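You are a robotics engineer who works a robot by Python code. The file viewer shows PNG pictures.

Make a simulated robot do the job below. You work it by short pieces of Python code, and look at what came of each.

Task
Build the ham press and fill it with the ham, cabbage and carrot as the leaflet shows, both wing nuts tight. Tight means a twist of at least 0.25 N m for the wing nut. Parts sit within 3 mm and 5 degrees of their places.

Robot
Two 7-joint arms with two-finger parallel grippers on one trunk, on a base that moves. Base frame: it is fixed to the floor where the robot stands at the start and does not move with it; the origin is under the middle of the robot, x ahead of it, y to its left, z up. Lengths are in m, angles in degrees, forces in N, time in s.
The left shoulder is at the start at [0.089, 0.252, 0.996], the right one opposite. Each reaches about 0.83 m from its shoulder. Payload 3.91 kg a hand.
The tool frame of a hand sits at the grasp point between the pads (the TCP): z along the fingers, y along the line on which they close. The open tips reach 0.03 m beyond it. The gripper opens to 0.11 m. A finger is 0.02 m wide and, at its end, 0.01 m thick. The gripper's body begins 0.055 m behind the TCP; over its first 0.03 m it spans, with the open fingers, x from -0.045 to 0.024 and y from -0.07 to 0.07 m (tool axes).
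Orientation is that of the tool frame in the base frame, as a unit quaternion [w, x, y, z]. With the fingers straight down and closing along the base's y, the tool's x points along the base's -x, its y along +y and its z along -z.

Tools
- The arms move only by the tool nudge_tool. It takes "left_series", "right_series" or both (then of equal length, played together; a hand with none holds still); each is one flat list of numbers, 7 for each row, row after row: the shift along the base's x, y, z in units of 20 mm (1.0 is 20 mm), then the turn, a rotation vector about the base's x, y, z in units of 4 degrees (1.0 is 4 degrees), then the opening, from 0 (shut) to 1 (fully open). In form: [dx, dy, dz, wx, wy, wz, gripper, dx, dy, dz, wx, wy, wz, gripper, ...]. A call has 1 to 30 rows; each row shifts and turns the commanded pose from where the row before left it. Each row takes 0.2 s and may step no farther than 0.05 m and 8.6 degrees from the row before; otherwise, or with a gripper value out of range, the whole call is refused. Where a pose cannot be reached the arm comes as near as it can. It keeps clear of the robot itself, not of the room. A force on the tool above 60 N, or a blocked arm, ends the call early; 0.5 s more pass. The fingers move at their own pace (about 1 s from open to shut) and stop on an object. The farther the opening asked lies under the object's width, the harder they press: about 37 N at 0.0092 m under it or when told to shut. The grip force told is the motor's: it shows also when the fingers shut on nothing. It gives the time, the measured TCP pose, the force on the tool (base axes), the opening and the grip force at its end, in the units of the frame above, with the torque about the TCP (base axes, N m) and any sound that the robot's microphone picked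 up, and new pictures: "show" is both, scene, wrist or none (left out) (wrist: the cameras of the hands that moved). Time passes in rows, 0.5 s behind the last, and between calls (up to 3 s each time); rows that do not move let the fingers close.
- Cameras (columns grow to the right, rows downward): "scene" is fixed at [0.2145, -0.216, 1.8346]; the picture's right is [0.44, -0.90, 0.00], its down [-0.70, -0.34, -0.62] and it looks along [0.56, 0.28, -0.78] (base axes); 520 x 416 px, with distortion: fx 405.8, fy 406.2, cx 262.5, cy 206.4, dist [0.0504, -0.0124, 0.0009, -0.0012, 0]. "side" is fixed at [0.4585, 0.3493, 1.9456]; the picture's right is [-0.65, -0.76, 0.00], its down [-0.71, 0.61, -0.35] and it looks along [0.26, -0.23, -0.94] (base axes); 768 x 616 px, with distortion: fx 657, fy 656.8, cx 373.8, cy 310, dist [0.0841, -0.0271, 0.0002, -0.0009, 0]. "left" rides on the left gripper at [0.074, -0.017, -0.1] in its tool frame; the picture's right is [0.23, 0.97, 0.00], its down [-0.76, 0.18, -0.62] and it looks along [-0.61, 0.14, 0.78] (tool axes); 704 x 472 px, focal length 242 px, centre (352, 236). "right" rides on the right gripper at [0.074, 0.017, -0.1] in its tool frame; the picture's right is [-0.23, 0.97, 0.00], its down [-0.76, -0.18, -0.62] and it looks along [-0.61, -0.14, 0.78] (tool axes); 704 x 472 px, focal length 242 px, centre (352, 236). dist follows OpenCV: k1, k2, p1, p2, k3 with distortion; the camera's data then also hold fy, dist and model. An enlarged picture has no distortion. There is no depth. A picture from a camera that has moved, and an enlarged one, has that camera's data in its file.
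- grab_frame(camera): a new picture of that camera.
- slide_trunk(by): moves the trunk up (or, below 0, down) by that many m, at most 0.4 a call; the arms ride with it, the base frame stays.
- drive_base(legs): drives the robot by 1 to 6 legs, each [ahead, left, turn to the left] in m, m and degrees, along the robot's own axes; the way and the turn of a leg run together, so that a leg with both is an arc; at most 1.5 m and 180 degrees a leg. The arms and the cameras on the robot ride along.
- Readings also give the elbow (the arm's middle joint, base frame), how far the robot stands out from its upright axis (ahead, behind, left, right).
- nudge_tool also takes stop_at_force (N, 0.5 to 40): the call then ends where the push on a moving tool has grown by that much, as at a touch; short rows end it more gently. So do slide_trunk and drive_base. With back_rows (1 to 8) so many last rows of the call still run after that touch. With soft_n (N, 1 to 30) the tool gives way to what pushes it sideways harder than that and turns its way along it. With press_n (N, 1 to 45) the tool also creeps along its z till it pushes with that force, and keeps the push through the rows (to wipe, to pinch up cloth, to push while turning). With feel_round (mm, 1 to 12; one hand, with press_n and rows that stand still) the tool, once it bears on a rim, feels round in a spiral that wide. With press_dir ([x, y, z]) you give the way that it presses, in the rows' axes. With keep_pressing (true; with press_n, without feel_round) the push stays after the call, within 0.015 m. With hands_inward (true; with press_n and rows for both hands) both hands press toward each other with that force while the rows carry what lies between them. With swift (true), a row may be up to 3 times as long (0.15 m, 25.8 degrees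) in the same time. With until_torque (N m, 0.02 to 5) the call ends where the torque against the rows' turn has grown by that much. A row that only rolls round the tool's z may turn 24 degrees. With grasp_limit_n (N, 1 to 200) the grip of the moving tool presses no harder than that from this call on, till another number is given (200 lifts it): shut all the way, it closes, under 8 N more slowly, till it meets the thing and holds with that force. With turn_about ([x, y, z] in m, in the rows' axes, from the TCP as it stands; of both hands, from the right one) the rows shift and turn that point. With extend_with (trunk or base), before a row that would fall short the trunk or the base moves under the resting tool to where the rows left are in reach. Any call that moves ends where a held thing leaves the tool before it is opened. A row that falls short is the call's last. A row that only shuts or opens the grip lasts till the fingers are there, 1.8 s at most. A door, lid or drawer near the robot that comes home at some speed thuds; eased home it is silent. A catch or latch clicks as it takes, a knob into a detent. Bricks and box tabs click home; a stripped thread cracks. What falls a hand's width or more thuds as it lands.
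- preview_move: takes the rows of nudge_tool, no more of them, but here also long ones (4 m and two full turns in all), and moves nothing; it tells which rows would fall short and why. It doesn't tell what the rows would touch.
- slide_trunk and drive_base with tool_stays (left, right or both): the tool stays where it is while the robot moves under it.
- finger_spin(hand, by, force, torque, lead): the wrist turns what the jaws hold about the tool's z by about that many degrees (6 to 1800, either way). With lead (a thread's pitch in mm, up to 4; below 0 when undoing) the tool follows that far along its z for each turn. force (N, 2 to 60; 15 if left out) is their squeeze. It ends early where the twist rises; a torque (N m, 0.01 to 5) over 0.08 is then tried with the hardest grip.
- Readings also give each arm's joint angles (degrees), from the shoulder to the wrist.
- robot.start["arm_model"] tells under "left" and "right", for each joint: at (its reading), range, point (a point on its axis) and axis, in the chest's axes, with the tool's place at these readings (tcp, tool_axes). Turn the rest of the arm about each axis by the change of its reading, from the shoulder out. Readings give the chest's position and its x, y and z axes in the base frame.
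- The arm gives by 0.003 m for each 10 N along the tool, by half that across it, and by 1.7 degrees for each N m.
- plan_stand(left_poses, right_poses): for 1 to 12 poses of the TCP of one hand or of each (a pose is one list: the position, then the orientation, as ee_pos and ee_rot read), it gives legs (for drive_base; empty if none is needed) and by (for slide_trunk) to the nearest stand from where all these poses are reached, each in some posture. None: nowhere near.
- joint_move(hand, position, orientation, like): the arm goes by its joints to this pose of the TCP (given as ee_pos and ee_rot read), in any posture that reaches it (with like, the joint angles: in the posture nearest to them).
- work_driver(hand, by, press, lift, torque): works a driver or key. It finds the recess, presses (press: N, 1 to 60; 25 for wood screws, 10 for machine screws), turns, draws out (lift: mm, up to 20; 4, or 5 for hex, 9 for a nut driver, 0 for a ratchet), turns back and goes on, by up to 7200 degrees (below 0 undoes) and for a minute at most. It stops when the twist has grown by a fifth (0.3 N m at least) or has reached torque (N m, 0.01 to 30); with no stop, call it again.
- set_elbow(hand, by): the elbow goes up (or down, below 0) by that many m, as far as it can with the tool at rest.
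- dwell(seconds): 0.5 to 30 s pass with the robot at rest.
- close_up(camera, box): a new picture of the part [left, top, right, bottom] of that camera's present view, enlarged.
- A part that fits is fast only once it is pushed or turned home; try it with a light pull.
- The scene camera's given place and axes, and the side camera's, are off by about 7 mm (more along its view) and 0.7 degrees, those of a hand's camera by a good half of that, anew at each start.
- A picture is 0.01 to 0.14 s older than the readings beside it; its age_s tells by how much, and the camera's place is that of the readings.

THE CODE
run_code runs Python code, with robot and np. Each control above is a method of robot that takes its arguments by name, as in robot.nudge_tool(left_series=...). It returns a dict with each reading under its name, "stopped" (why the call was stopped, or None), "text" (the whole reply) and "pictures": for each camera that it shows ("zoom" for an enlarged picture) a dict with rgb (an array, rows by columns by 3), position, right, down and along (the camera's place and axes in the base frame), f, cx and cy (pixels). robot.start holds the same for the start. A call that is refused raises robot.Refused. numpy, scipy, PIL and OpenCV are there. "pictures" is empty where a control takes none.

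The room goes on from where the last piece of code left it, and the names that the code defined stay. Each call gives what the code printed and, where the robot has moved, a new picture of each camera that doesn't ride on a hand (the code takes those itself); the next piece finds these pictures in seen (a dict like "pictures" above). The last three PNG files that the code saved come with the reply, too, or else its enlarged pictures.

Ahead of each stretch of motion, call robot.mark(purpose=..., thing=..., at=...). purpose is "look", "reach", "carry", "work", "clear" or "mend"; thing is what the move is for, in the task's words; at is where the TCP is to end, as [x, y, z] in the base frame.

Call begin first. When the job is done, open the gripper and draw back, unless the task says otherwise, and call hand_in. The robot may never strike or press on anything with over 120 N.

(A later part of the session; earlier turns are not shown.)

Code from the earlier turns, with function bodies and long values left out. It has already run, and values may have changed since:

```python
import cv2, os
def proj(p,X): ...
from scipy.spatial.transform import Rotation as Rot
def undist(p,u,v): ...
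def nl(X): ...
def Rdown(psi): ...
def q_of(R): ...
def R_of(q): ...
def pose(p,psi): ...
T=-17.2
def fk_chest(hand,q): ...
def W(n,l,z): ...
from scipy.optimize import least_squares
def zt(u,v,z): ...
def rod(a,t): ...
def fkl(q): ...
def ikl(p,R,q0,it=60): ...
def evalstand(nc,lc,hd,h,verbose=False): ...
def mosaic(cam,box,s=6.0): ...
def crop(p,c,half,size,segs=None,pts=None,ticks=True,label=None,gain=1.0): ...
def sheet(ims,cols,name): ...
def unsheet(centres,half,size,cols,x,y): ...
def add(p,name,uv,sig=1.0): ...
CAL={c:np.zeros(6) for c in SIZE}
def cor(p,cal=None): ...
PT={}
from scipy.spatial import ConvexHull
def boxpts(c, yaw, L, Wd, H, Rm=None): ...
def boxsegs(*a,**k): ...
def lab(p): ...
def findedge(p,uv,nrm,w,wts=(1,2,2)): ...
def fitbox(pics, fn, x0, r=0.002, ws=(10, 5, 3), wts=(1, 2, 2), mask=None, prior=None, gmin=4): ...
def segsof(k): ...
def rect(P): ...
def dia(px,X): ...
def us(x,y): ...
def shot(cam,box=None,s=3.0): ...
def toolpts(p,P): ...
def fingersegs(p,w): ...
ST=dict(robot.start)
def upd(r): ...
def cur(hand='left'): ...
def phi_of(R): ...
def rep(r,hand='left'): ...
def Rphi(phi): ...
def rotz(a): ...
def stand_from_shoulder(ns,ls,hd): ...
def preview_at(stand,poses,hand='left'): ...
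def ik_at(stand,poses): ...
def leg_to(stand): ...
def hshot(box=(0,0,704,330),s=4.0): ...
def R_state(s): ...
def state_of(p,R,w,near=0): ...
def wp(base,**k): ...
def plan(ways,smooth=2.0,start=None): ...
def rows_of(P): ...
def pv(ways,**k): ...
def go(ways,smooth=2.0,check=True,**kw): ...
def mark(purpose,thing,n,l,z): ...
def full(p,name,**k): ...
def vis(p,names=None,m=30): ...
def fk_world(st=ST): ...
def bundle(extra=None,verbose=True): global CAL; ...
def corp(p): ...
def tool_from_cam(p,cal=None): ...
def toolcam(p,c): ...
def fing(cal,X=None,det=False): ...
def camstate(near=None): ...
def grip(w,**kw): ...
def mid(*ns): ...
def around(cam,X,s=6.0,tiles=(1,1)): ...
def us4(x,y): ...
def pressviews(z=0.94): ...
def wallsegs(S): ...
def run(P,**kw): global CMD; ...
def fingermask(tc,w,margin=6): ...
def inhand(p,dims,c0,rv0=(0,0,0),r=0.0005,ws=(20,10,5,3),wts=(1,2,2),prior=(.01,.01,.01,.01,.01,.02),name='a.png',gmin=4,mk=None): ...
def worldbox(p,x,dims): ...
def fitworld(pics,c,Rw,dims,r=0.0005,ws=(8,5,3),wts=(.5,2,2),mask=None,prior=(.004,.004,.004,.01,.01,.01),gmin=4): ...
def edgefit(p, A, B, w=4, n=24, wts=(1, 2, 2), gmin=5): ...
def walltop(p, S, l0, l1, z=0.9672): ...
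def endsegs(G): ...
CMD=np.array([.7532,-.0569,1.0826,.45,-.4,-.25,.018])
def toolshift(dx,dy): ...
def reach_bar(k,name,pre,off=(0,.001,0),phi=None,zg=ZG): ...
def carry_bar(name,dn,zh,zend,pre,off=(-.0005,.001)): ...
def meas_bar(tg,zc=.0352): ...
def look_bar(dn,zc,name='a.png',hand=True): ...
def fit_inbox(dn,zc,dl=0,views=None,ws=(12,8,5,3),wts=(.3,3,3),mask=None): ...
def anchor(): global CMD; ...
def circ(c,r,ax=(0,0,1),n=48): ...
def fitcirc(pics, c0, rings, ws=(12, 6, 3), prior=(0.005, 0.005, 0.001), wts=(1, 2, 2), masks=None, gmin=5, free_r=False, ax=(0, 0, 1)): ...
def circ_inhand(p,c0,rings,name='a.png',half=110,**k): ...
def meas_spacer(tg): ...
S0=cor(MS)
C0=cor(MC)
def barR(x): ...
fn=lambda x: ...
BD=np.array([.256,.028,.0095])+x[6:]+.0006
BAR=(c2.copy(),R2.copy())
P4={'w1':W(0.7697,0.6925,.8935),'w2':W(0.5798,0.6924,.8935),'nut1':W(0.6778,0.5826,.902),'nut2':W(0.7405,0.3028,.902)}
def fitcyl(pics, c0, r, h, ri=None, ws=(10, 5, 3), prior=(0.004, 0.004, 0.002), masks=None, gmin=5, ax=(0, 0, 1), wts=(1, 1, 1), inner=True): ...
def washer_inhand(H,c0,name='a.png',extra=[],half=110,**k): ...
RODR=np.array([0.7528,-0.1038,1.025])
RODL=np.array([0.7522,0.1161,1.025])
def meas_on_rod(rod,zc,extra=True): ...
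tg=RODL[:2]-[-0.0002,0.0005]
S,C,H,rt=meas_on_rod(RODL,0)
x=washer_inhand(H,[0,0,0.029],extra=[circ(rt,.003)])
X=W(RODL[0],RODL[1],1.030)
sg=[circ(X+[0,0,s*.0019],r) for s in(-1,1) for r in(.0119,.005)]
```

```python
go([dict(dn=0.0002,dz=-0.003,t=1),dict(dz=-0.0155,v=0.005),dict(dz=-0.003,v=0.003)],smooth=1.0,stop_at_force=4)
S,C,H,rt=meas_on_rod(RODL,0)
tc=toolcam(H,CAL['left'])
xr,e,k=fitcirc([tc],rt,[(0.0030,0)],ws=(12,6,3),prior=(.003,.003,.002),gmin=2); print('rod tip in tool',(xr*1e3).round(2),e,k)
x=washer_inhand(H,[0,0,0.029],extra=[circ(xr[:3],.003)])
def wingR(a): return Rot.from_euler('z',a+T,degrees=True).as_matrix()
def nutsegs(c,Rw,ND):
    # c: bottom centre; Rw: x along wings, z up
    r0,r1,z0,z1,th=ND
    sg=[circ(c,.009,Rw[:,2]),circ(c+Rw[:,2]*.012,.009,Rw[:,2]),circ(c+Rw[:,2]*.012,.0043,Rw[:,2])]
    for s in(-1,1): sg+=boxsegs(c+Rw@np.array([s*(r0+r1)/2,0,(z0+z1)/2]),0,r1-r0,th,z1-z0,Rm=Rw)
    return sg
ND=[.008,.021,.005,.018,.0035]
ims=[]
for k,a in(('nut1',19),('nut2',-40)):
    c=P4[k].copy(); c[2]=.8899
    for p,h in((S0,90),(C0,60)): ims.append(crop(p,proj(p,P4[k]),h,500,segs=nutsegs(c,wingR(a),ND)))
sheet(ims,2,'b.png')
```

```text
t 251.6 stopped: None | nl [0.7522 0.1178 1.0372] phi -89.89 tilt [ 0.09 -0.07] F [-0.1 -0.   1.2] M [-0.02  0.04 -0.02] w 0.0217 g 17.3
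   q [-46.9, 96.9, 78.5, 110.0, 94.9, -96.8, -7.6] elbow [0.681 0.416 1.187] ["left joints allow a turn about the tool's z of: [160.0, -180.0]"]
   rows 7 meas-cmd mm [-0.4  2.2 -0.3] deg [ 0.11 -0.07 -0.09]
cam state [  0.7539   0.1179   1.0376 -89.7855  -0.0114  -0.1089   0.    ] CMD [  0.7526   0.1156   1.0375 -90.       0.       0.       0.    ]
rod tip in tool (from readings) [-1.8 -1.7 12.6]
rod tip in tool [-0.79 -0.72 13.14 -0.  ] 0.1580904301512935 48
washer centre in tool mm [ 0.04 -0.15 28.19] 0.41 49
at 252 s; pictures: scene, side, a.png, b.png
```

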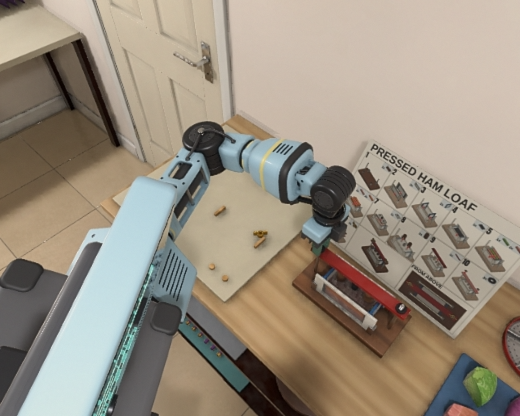

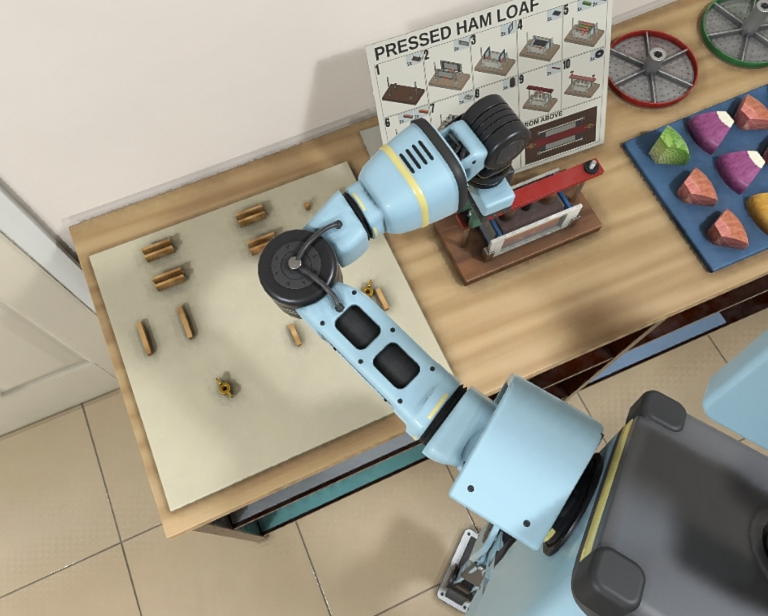

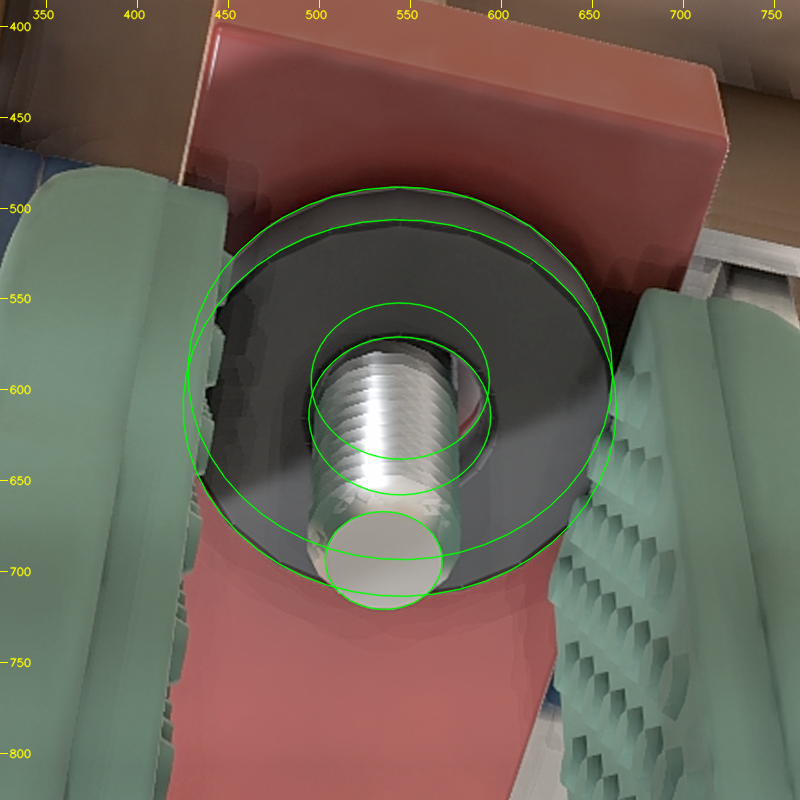

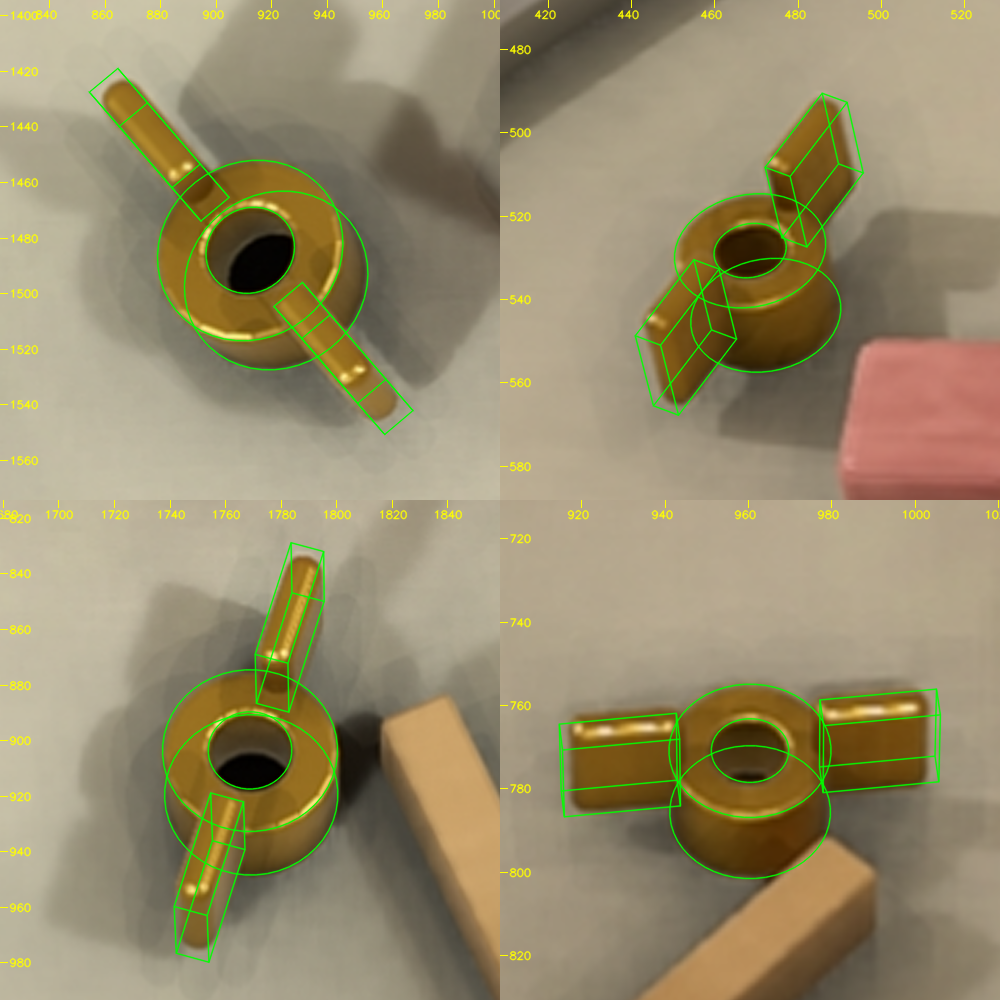

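```python
def fitparts(pics,fn,x0,prior,ws=(6,4,2.5),wts=(.6,1.5,2.5),masks=None,gmin=5,step=4,dbg=None):
    x=np.array(x0,float); x00=x.copy()
    for w in ws:
        data=[]; parts=fn(x)
        for ip,p in enumerate(pics):
            UV=[proj(p,P) for P,r in parts]; HU=[ConvexHull(uv) for uv in UV]
            RP=[r*p['f']/((P.mean(0)-p['position'])@p['along']) for P,r in parts]
            for k,(P,r) in enumerate(parts):
                uv=UV[k]; hv=HU[k].vertices; cen=uv.mean(0)
                for a,b in zip(hv,np.roll(hv,-1)):
                    d=uv[b]-uv[a]; Ln=np.linalg.norm(d)
                    if Ln<1.0: continue
                    nr=np.array([d[1],-d[0]])/Ln; sg=np.sign(nr@(uv[a]-cen)); nr*=sg; m=int(np.clip(Ln/step,1,14))
                    for s in (np.arange(m)+.5)/m:
                        q=uv[a]+s*d+RP[k]*nr
                        if not(w+2<q[0]<p['rgb'].shape[1]-w-2 and w+2<q[1]<p['rgb'].shape[0]-w-2): continue
                        if any(j!=k and (HU[j].equations@np.r_[q,1]).max()<RP[j]+1.5 for j in range(len(parts))): continue
                        if masks and masks[ip] is not None and masks[ip][int(q[1]),int(q[0])]: continue
                        e,g=findedge(p,q,nr,w,wts)
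                        if g>gmin: data.append((ip,k,a,b,sg,e,RP[k]))
        def res(x):
            parts=fn(x); UV=[[proj(p,P) for P,r in parts] for p in pics]; o=[]
            for ip,k,a,b,sg,e,rp in data:
                uv=UV[ip][k]; d=uv[b]-uv[a]; nr=sg*np.array([d[1],-d[0]])/np.linalg.norm(d); o.append(nr@(e-uv[a])-rp)
            return np.r_[o,(x-x00)/(np.array(prior)/2)]
        x=least_squares(res,x,loss='cauchy',f_scale=0.7,x_scale=1e-3).x
    e=res(x)[:len(data)]
    if dbg is not None: dbg[:]=[[d[5] for d in data if d[0]==ip] for ip in range(len(pics))]
    return x,float(np.median(np.abs(e))),len(data)
def nutparts(c,Rw,D):
    rh,hh,r0,r1,z0,z1,th=D; e=.0005; ew=.0013
    t=np.linspace(0,2*np.pi,32,endpoint=False); ring=np.c_[np.cos(t),np.sin(t),0*t]*(rh-e)
    out=[(c+np.r_[ring+[0,0,e],ring+[0,0,hh-e]]@Rw.T,e)]
    for s in(-1,1): out.append((boxpts(c+Rw@np.array([s*(r0+r1)/2,0,(z0+z1)/2]),0,r1-r0-2*ew,th-2*ew,z1-z0-2*ew,Rm=Rw),ew))
    return out
D0=np.array([.009,.012,.008,.0205,.006,.019,.0036])
NUT={}
for k,a in(('nut1',19),('nut2',-40)):
    c=P4[k].copy(); c[2]=.8899; dbg=[]
    fn=lambda x: nutparts(c+W(*x[:3]),wingR(a+np.degrees(x[3])),D0+x[4:])
    x,e,n_=fitparts([S0,C0],fn,np.zeros(11),[.002,.002,.0003,.1]+[.0005,.001,.001,.002,.002,.002,.001],ws=(4,3,2),dbg=dbg)
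    NUT[k]=(nl(c+W(*x[:3])),a+np.degrees(x[3]),D0+x[4:]); print(k,NUT[k][0],NUT[k][1],(NUT[k][2]*1e3).round(2),e,n_)
# has nut 1 stayed put?
S1=around('side',P4['nut1']); C1=around('scene',P4['nut2'])
ims=[]
for k,p,h in(('nut1',S1,90),('nut2',C1,60)):
    D=NUT[k][2]; ims.append(crop(p,proj(p,P4[k]),h,500,segs=nutsegs(W(*NUT[k][0]),wingR(NUT[k][1]),D[2:])))
sheet(ims,2,'b.png')
```

```text
nut1 [0.6779 0.5826 0.8899] 18.480302853618046 [ 8.97 11.99  7.9  19.72  4.18 19.34  3.68] 0.1366254991823901 113
nut2 [0.7403 0.3028 0.8899] -41.120463775368364 [ 8.91 12.22  7.85 19.73  4.51 19.6   3.65] 0.15193534276806953 116
at 252 s; pictures: b.png
```

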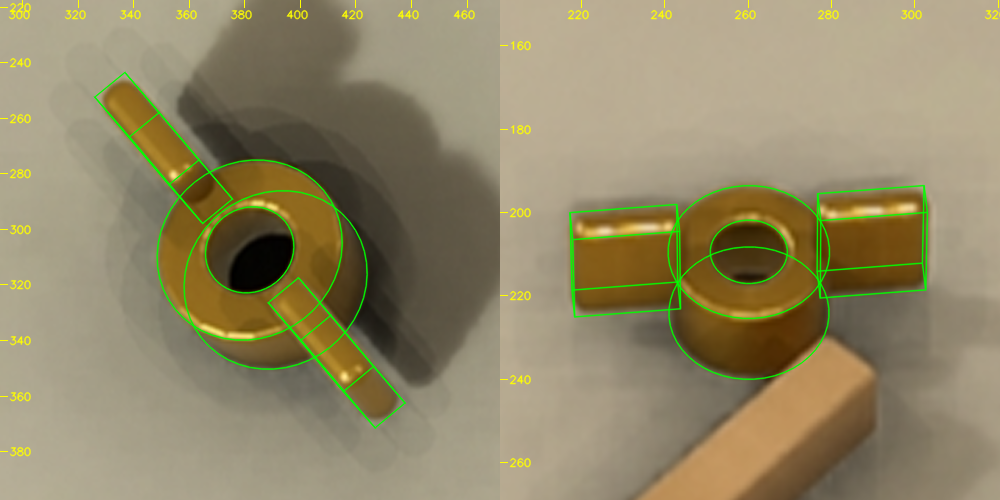

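```python
DN=np.array([.00895,.0121,.0079,.01973,.0043,.0195,.00366])
mark('clear','washer',CMD[0],CMD[1],1.08)
grip(0.031)
p,a,_=NUT['nut1']; mark('reach','wing nut',p[0],p[1],0.924)
go([dict(z=1.066,v=0.03),dict(z=1.085,dl=0.03,w=0.04),dict(n=0.72,l=0.33,z=1.06,phi=-80,w=0.052),dict(n=p[0],l=p[1]-0.015,z=0.995,phi=a-90),dict(n=p[0]-0.0004,l=p[1]-0.0005,z=0.962,v=0.035),dict(z=0.9245,v=0.018)],smooth=2.0)
RN0=np.array([[0,1,0],[1,0,0],[0,0,-1.]])   # nut frame in tool: wings along tool y, nut up = -tool z
def nut_inhand(H,c0,a0=0,name='a.png',ws=(16,8,4,3),prior=(.004,.004,.002,.02,.02,.1),extra=[]):
    tc=toolcam(H,CAL['left']); m=fingermask(tc,H['w'],2); dbg=[]
    Rn=lambda x: Rot.from_rotvec(x[3:]).as_matrix()@RN0
    x,e,n_=fitparts([tc],lambda x:nutparts(x[:3],Rn(x),DN),np.r_[c0,0,0,np.radians(a0)],prior,ws=ws,masks=[m],step=8,dbg=dbg)
    print('nut bottom in tool mm',(x[:3]*1e3).round(2),'rot',np.degrees(x[3:]).round(2),round(e,2),n_)
    if name: sheet([crop(tc,proj(tc,x[:3]-[0,0,.008]),150*H['f']/725,900,segs=nutsegs(x[:3],Rn(x),DN[2:])+extra,pts=dbg[0])],1,name)
    return x
H=hshot(box=(250,100,460,290),s=6)
x=nut_inhand(H,[0,0,.0345])
S=around('side',W(*RODL)); C=around('scene',W(*RODL))
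xs,e,k=fitcyl([S,C],W(RODL[0],RODL[1],1.0086),.0119,.0038,None,ws=(5,3),prior=(.002,.002,.002)); print('washer on left rod',nl(xs),e,k); WL=nl(xs); WR=np.array([0.753,-0.104,1.0089])
sg=[circ(xs+[0,0,s*.0019],.0119) for s in(-1,1)]+boxsegs(BAR[0],0,*BD,Rm=BAR[1])
sheet([crop(S,proj(S,xs),110,500,segs=sg),crop(C,proj(C,xs),75,500,segs=sg)],2,'b.png')
```

```text
t 252.1 stopped: None | nl [0.7521 0.1179 1.0371] phi -89.89 tilt [ 0.09 -0.07] F [ 0.2 -0.4  0.2] M [ 0.02  0.01 -0.03] w 0.0305 g 0.1
   q [-46.9, 96.9, 78.5, 110.0, 94.9, -96.8, -7.5] elbow [0.681 0.416 1.187] ["left joints allow a turn about the tool's z of: [160.0, -180.0]"]
   rows 1 meas-cmd mm [-0.5  2.3 -0.4] deg [ 0.11 -0.07 -0.09]
t 255.8 stopped: None | nl [0.6764 0.5848 0.9243] phi -71.75 tilt [ 0.31 -0.16] F [ 0.3 -0.5  0.2] M [-0.03  0.01 -0.02] w 0.0514 g 0.0
   q [-49.8, 27.5, 84.9, 107.0, 76.7, -96.5, -62.1] elbow [0.369 0.609 1.088] ["left joints allow a turn about the tool's z of: [110.0, -240.0]"]
   rows 17 meas-cmd mm [-1.   2.6 -0.2] deg [-0.23 -0.16 -0.31]
nut bottom in tool mm [-1.55 -0.41 33.57] rot [-0.15 -4.3   2.98] 0.5 80
washer on left rod [0.7529 0.1163 1.0087] 0.1332113062540612 96
at 256 s; pictures: scene, side, a.png, b.png
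```

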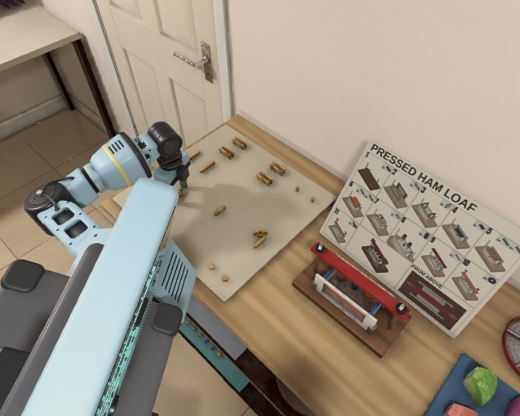

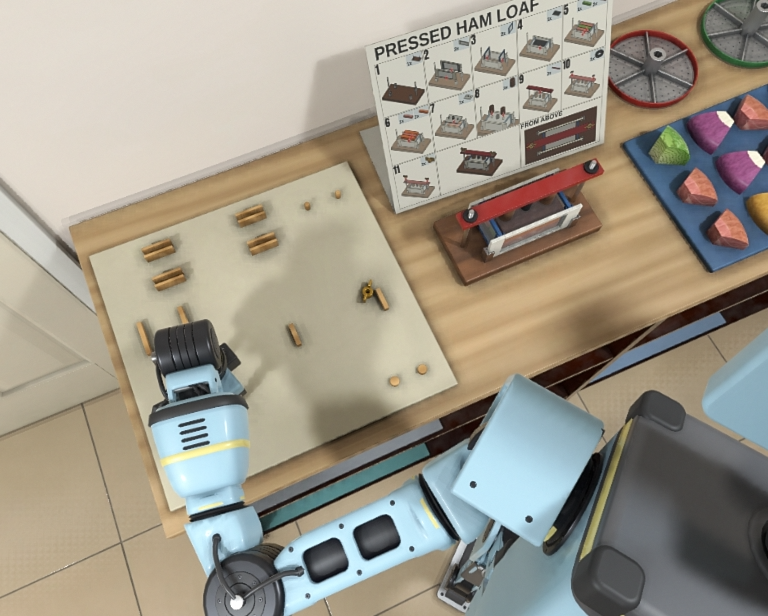

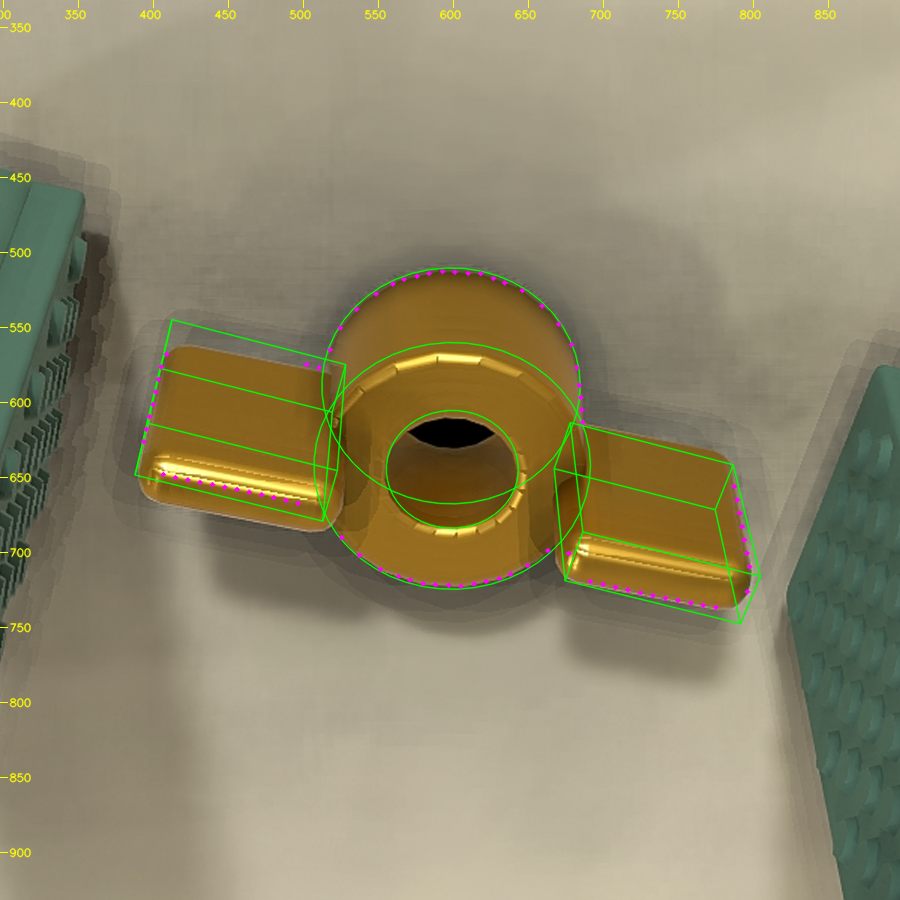

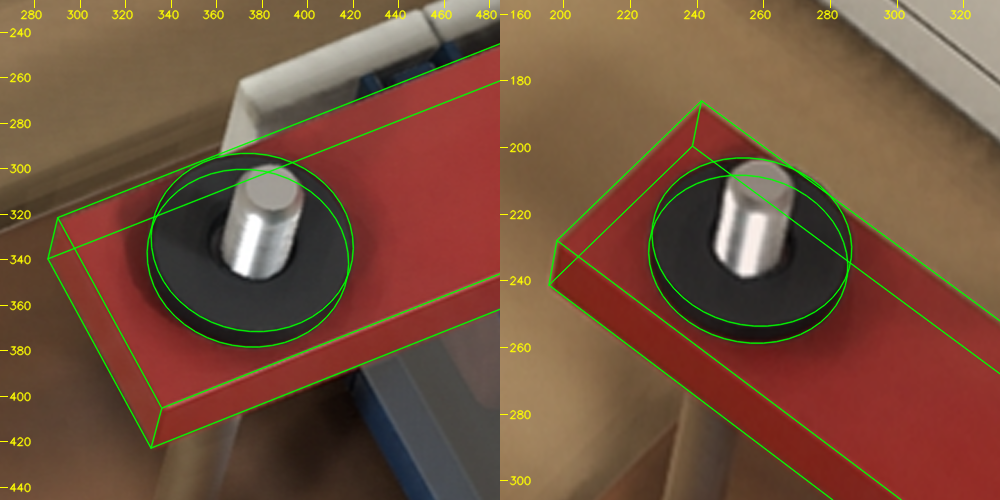

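```python
from scipy.ndimage import binary_fill_holes
def goldpic(p,close=7):
    I=p['rgb'].astype(float)+2; R_,G_,B_=I[...,0],I[...,1],I[...,2]
    sc=np.minimum((G_-B_)/(G_+B_)-0.22,(R_-G_)/(R_+G_)+0.02)
    m=(sc>0).astype(np.uint8); m=cv2.morphologyEx(m,cv2.MORPH_CLOSE,cv2.getStructuringElement(cv2.MORPH_ELLIPSE,(close,close))); m=binary_fill_holes(m)
    g=cv2.GaussianBlur(m.astype(np.float32)*255,(0,0),1.0).astype(np.uint8)
    q={k:v for k,v in p.items() if k not in('lab','_lab')}; q['rgb']=np.dstack([g,g,g]); return q
def nut_inhand(H,c0,a0=0,name='a.png',ws=(20,10,5,3),prior=(.004,.004,.002,.004,.004,.1),extra=[],both=False):
    tc=toolcam(H,CAL['left']); m=fingermask(tc,H['w'],2); dbg=[]; G=goldpic(tc,11)
    Rn=lambda x: Rot.from_rotvec(x[3:]).as_matrix()@RN0
    x,e,n_=fitparts([G],lambda x:nutparts(x[:3],Rn(x),DN),np.r_[c0,0,0,np.radians(a0)],prior,ws=ws,masks=[m],step=8,dbg=dbg,wts=(1,0,0))
    print('nut bottom in tool mm',(x[:3]*1e3).round(2),'rot',np.degrees(x[3:]).round(2),round(e,2),n_)
    if name: sheet([crop(q,proj(tc,x[:3]-[0,0,.008]),150*H['f']/725,800,segs=nutsegs(x[:3],Rn(x),DN[2:])+extra,pts=dbg[0]) for q in([tc,G] if both else [tc])],2 if both else 1,name)
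    return x
x=nut_inhand(H,[-.0015,-.0004,.0345],both=True)
xh=circ_inhand(H,x[:3]-[0,0,.0121],[(0.0045,0)],gmin=2,name=None,ws=(5,3),prior=(.002,.002,.0002))
```

```text
nut bottom in tool mm [-1.58 -0.37 34.5 ] rot [-0.    0.63 -0.42] 0.27 99
in tool mm [-1.52 -0.33 22.41 -0.19] res 0.28 48
at 256 s; pictures: a.png
```

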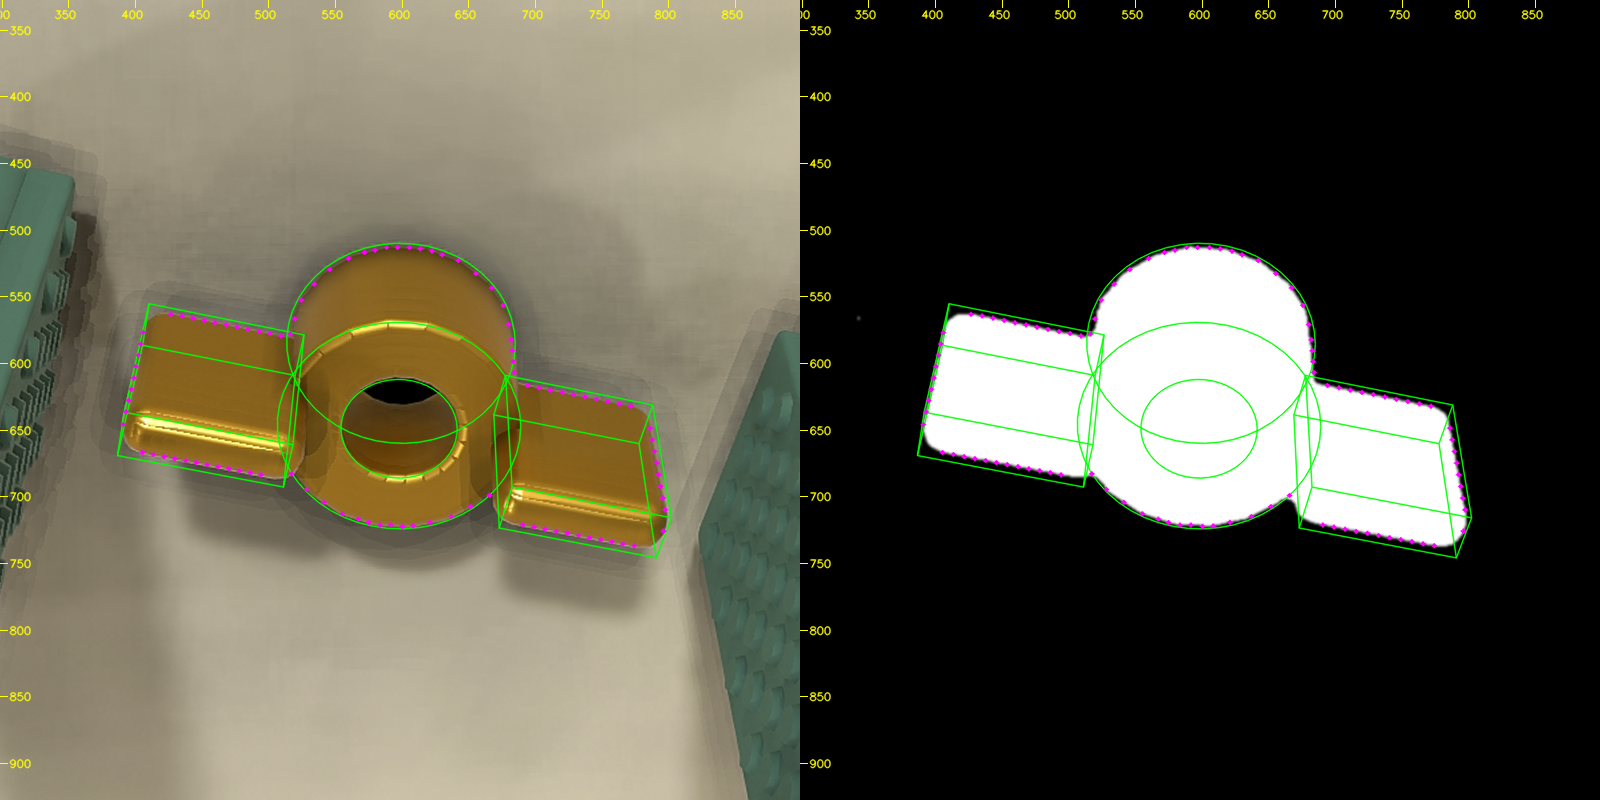

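```python
go([dict(dphi=0.4,w=0.045,t=1,**toolshift(-0.0015,-0.0003))],smooth=1.0)
grip(0.0,grasp_limit_n=30)
H=hshot(box=(250,100,460,290),s=6)
x=nut_inhand(H,[0,0,.0345]); NH=x.copy()
tg=RODR[:2]-[0.0000,0.0007]
ways=[dict(z=0.955,v=0.025),dict(z=1.035,dl=-0.04,dn=0.005,dphi=15),dict(n=0.72,l=0.30,z=1.10,phi=-5),dict(n=tg[0],l=tg[1]+0.02,z=1.095,phi=68),dict(l=tg[1],z=1.08,phi=70,v=0.025),dict(z=1.0635,v=0.012)]
P=plan(ways); print(len(P))
print(robot.preview_move(left_series=rows_of(P))['text'])
print(PT['leaf'],nl(np.array(PT['leaf'])))
```

```text
t 256.5 stopped: None | nl [0.6772 0.5818 0.9245] phi -71.18 tilt [0.05 0.36] F [ 0.1 -0.2 -1. ] M [0.02 0.03 0.01] w 0.0464 g 0.2
   q [-49.8, 27.8, 84.5, 107.3, 76.4, -96.7, -60.9] elbow [0.37  0.606 1.088] ["left joints allow a turn about the tool's z of: [110.0, -240.0]"]
   rows 2 meas-cmd mm [-0.5  1.1  0. ] deg [-0.06  0.36 -0.05]
t 257.3 stopped: None | nl [0.6774 0.5817 0.9245] phi -71.18 tilt [0.05 0.36] F [-0.6  0.1 -0.4] M [-0.04 -0.01  0.01] w 0.0389 g 27.9
   q [-49.8, 27.8, 84.5, 107.3, 76.4, -96.7, -60.9] elbow [0.37  0.606 1.088] ["left joints allow a turn about the tool's z of: [110.0, -240.0]"]
   rows 1 meas-cmd mm [-0.3  1.1  0. ] deg [-0.06  0.36 -0.05]
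nut bottom in tool mm [ 0.41 -0.17 34.03] rot [-0.    0.21  0.19] 0.28 80
24
every row is in reach
[ 0.8837 -0.0818  0.8919] [0.8684 0.1832 0.8919]
at 257 s; pictures: scene, side, a.png
```

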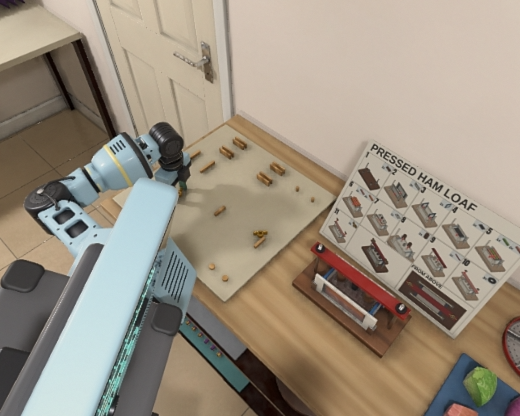

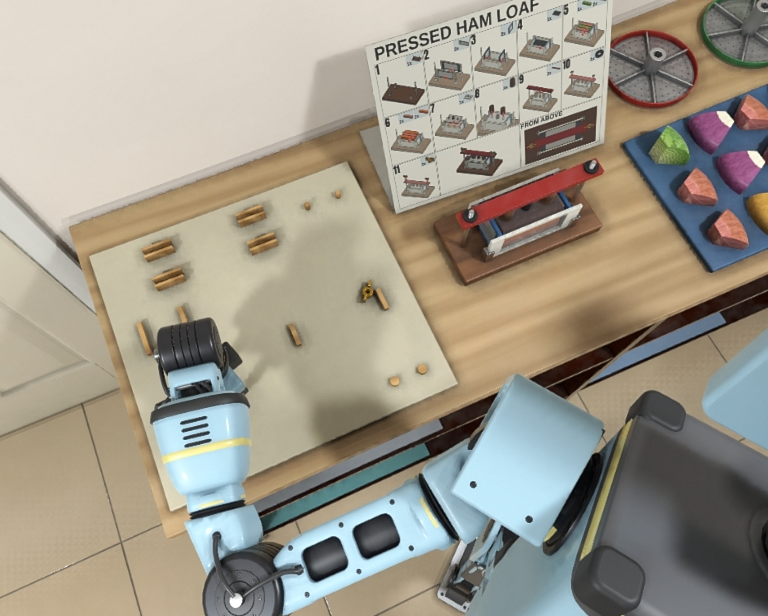

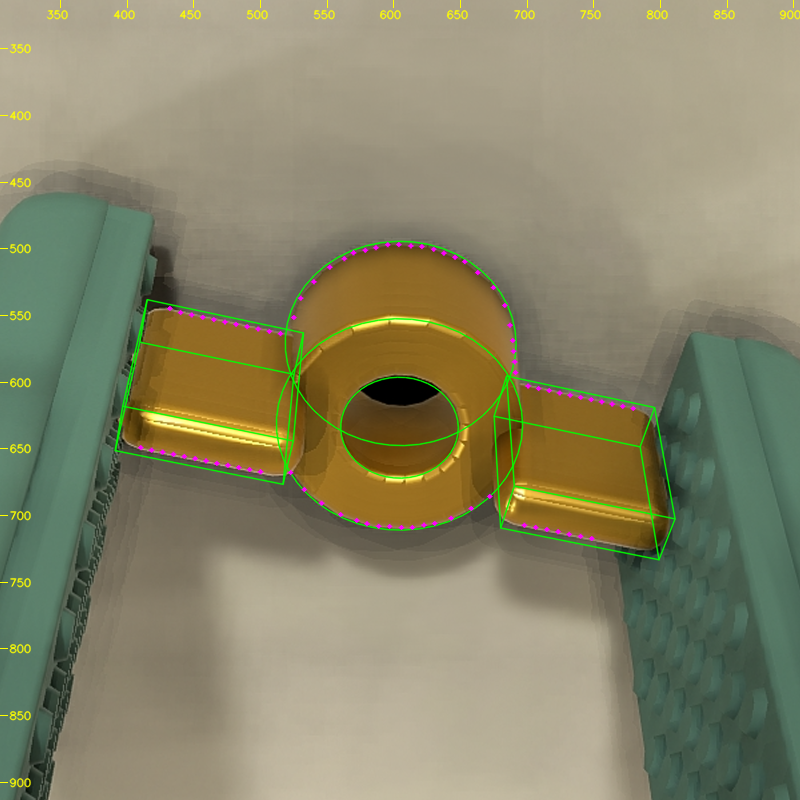

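```python
mark('carry','wing nut',RODR[0],RODR[1],1.057)
go(ways)
def meas_nut(rod,wash,zb=None,tilt=False):
    cs=camstate(); print('cam state',cs,'CMD',CMD)
    X=W(*rod); S,C=around('side',X),around('scene',X)
    H=hshot(box=(250,80,460,290),s=6); Rt=R_state(cs)
    wt=Rt.T@(W(*wash)-W(*cs[:3])); print('washer in tool (from readings)',(wt*1e3).round(1))
    return S,C,H,wt,cs
S,C,H,wt,cs=meas_nut(RODR,WR)
x=nut_inhand(H,NH[:3],extra=[circ(wt+[0,0,s*.0019],.0119) for s in(-1,1)],ws=(8,5,3))
Rt=R_state(cs); cN=W(*cs[:3])+Rt@x[:3]
sg=nutsegs(np.r_[W(*RODR)[:2],cN[2]],Rt@RN0,DN[2:])
sheet([crop(S,proj(S,cN),130,600,segs=sg),crop(C,proj(C,cN),90,600,segs=sg)],2,'b.png')
```

```text
t 262.3 stopped: None | nl [ 0.7526 -0.1033  1.0644] phi 69.77 tilt [-0.16  0.  ] F [ 0.4  0.  -0.3] M [0.05 0.05 0.03] w 0.0389 g 28.2
   q [-48.2, 136.2, 73.3, 73.8, 104.0, -90.4, 153.2] elbow [0.69  0.2   1.246] ["left joints allow a turn about the tool's z of: [320.0, -20.0]"]
   rows 23 meas-cmd mm [-0.2  1.2  0.9] deg [-0.23  0.    0.16]
cam state [ 0.7539 -0.1037  1.0649 69.7857 -0.0104  0.1827  0.    ] CMD [ 0.7528 -0.1045  1.0635 70.      0.      0.      0.    ]
washer in tool (from readings) [ 0.5  0.5 56. ]
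nut bottom in tool mm [ 1.31 -0.47 31.97] rot [ 0.   -0.56  0.23] 0.23 79
at 262 s; pictures: scene, side, a.png, b.png
```

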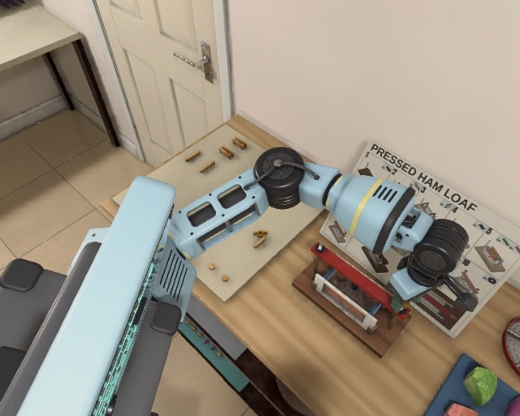

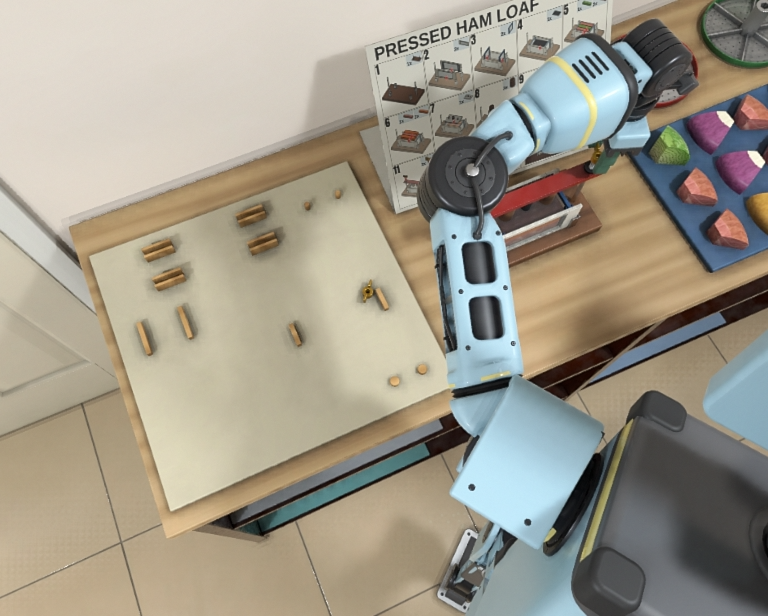

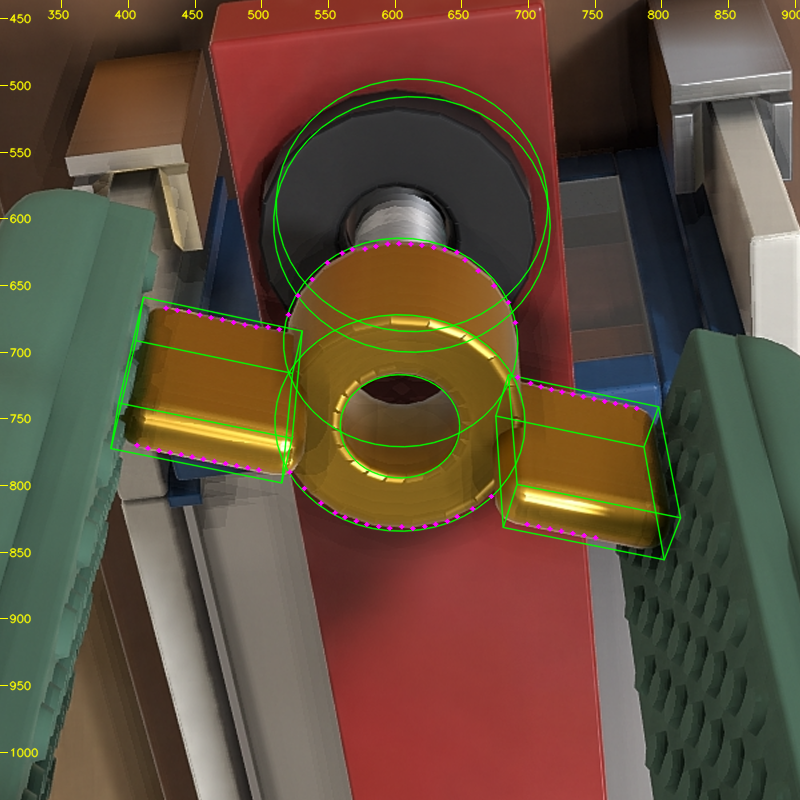

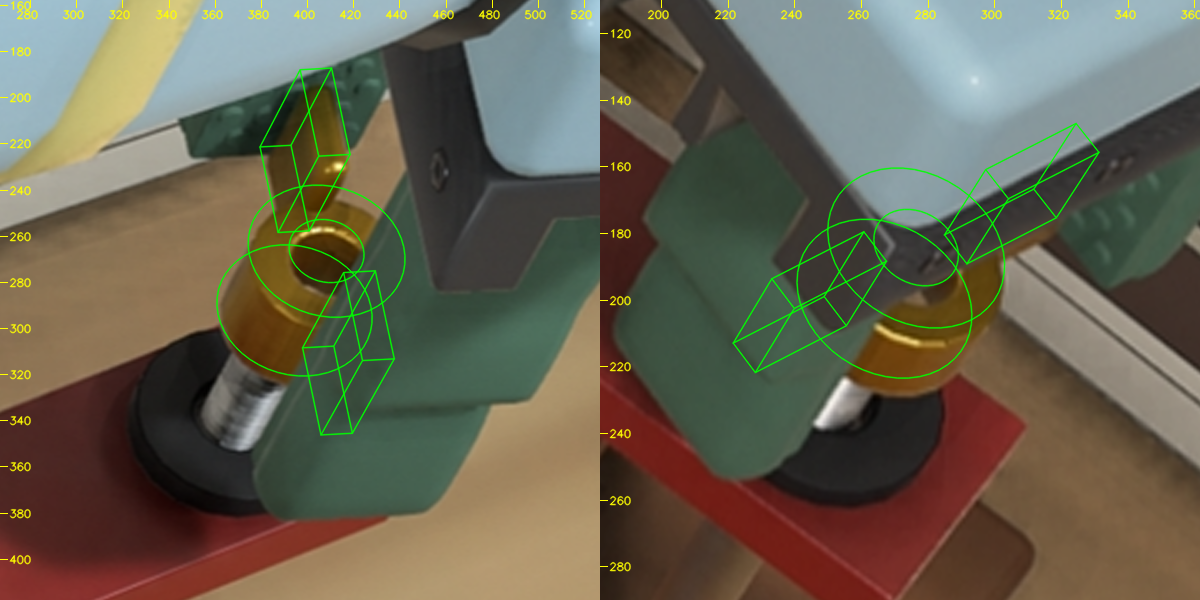

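```python
def polymask_not_gold(p,dil=3):
    G=goldpic(p,3); m=(G['rgb'][...,0]>100).astype(np.uint8); return cv2.dilate(m,np.ones((2*dil+1,2*dil+1),np.uint8))
def occl(p,cs,w,margin=3):
    # the gripper's fingers and body as seen by a fixed camera
    Rt=R_state(cs); o=W(*cs[:3]); m=np.zeros(p['rgb'].shape[:2],np.uint8)
    B=[[[a*x,s*(w/2+y),z] for a in(-1,1) for y in(y0,y1) for z in(z0,z1)] for s in(-1,1) for (x,y0,y1,z0,z1) in [(.0105,0,.0125,.005,.0305),(.012,0,.018,-.02,.010),(.014,0,.024,-.055,-.015)]]
    B.append([[x,y,z] for x in(-.026,.026) for y in(-.07,.07) for z in(-.052,-.10)])
    for P in B: cv2.fillConvexPoly(m,cv2.convexHull(proj(p,o+np.array(P)@Rt.T).astype(np.int32)),1)
    return cv2.dilate(m,np.ones((2*margin+1,2*margin+1),np.uint8))
def nut_world(pics,c0,Rw,cs=None,w=0.039,name='b.png',prior=(.003,.003,.003,.002,.002,.02),ws=(6,4,2.5),wts=(.6,1.5,2.5),half=1.0):
    ms=[occl(p,cs,w) for p in pics] if cs is not None else None; dbg=[]
    Rn=lambda x: Rot.from_rotvec(W(*x[3:])).as_matrix()@Rw
    x,e,n_=fitparts(pics,lambda x:nutparts(c0+W(*x[:3]),Rn(x),DN),np.zeros(6),prior,ws=ws,masks=ms,dbg=dbg,wts=wts)
    c=c0+W(*x[:3]); Rw2=Rn(x); print('nut bottom',nl(c),'axis',np.degrees(nl(Rw2[:,2])[:2]).round(2),'wing az %.1f'%np.degrees(np.arctan2(*nl(Rw2[:,0])[1::-1])),round(e,2),[len(d) for d in dbg])
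    if name: sheet([crop(p,proj(p,c+[0,0,.005]),half*110*p['f']/3942,600,segs=nutsegs(c,Rw2,DN[2:]),pts=d) for p,d in zip(pics,dbg)],len(pics),name)
    return c,Rw2
c,Rw=nut_world([S,C],W(RODR[0],RODR[1],1.030),Rt@RN0,cs)
def washer_below(H,wt,nutx,name='a.png',prior=(.003,.003,.002)):
    tc=toolcam(H,CAL['left']); m=fingermask(tc,H['w'],3)
    for P,r in nutparts(nutx[:3],Rot.from_rotvec(nutx[3:]).as_matrix()@RN0,DN):
        mm=np.zeros_like(m); cv2.fillConvexPoly(mm,cv2.convexHull(proj(tc,P).astype(np.int32)),1); m|=cv2.dilate(mm,np.ones((45,45),np.uint8))
    x,e,n=fitcyl([tc],wt,0.0119,0.0038,None,masks=[m],ws=(16,8,4,3),prior=prior,wts=(1,2,2)); print('washer in tool mm',(x*1e3).round(2),round(e,2),n)
    if name: sheet([crop(tc,proj(tc,(x+nutx[:3])/2),130*H['f']/725,800,segs=[circ(x+[0,0,s*.0019],.0119) for s in(-1,1)]+nutsegs(nutx[:3],Rot.from_rotvec(nutx[3:]).as_matrix()@RN0,DN[2:]))],1,name)
    return x
xw=washer_below(H,wt-[0,0,.001],NH)
print('rod rel. to washer in tool',(Rt.T@W(*(RODR-WR)*[1,1,0])*1e3).round(2),'nut rel. to rod in tool (fixed cams)',(Rt.T@(c-W(*RODR))*1e3).round(2))
```

```text
nut bottom [ 0.7523 -0.1047  1.0301] axis [0.18 0.01] wing az 159.8 0.25 [20, 11]
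washer in tool mm [-0.77 -0.45 56.05] 0.38 29
rod rel. to washer in tool [-0.12  0.26  0.  ] nut rel. to rod in tool (fixed cams) [ 1.04  0.12 -5.12]
at 262 s; pictures: b.png, a.png
```

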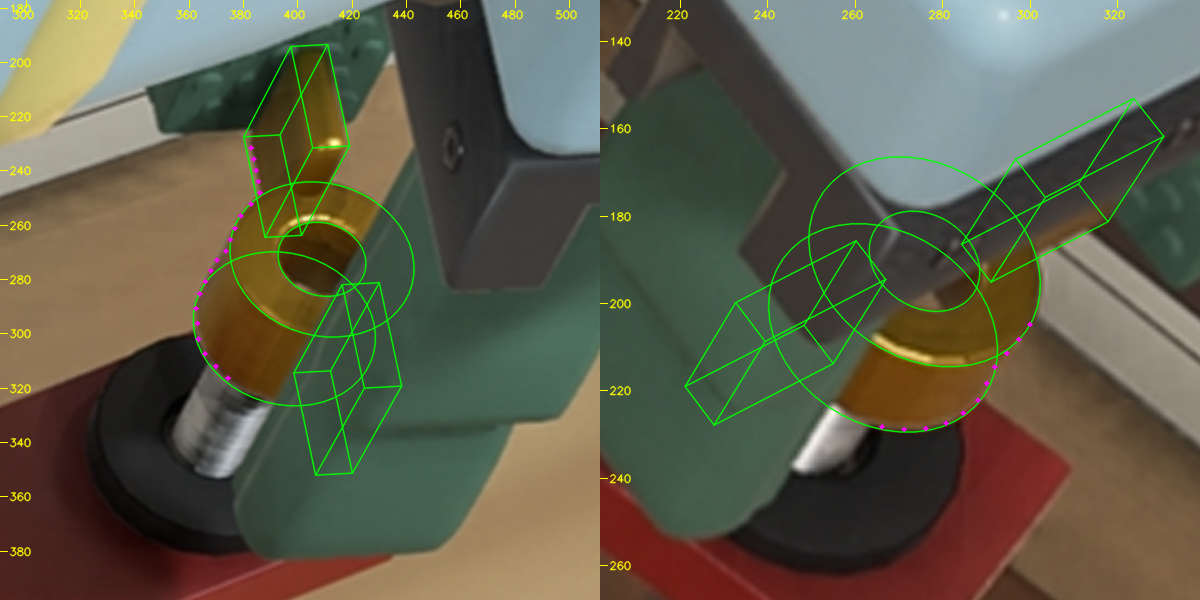

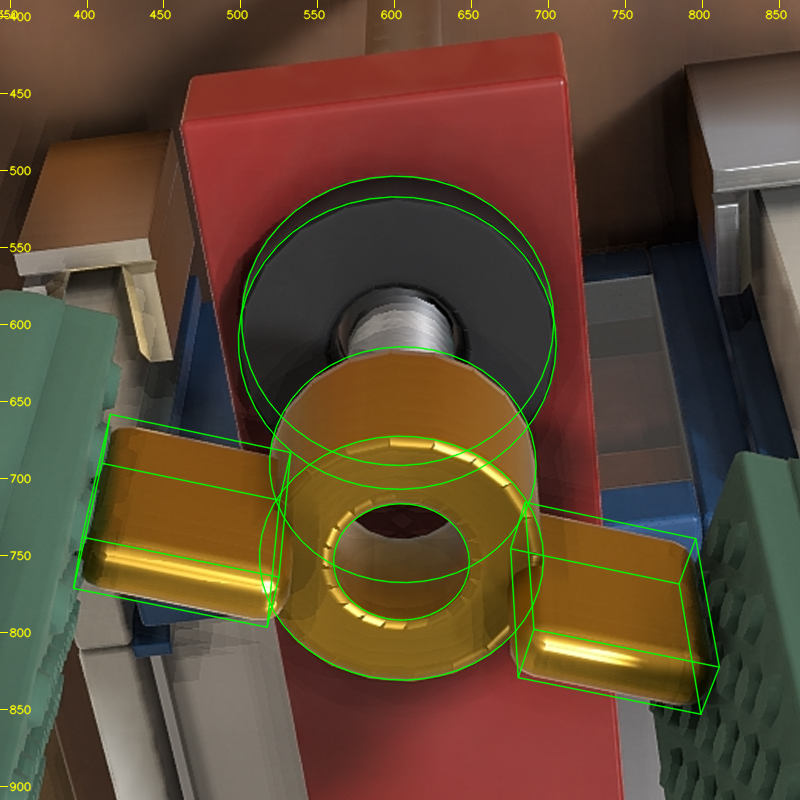

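```python
go([dict(dz=-0.002,t=1,**toolshift(-0.0011,-0.0001)),dict(dz=-0.002,t=1),dict(dz=-0.010,v=0.0012)],smooth=1.0,stop_at_force=3.5)
S,C,H,wt,cs=meas_nut(RODR,WR); Rt=R_state(cs)
c,Rw=nut_world([S,C],W(RODR[0],RODR[1],CMD[2]-0.0334),Rt@RN0,cs)
xw=washer_below(H,wt,NH)
```

```text
t 265.2 stopped: None | nl [ 0.7539 -0.1021  1.0506] phi 69.77 tilt [-0.24  0.09] F [-0.8 -0.5 -7.7] M [-0.27 -0.2   0.  ] w 0.0391 g 28.7
   q [-49.2, 135.9, 72.7, 74.4, 103.6, -88.7, 153.3] elbow [0.689 0.2   1.241] ["left joints allow a turn about the tool's z of: [320.0, -20.0]"]
   rows 12 meas-cmd mm [0.6 1.4 1.1] deg [-0.23  0.09  0.24]
cam state [ 0.7534 -0.1026  1.0502 69.8324 -0.0784  0.2907  0.    ] CMD [ 0.7533 -0.1035  1.0495 70.      0.      0.      0.    ]
washer in tool (from readings) [ 1.3 -0.3 41.3]
nut bottom [ 0.7531 -0.1039  1.0147] axis [0.29 0.07] wing az 159.6 0.27 [24, 11]
washer in tool mm [ 0.32 -0.52 40.58] 0.29 24
at 265 s; pictures: scene, side, b.png, a.png
```

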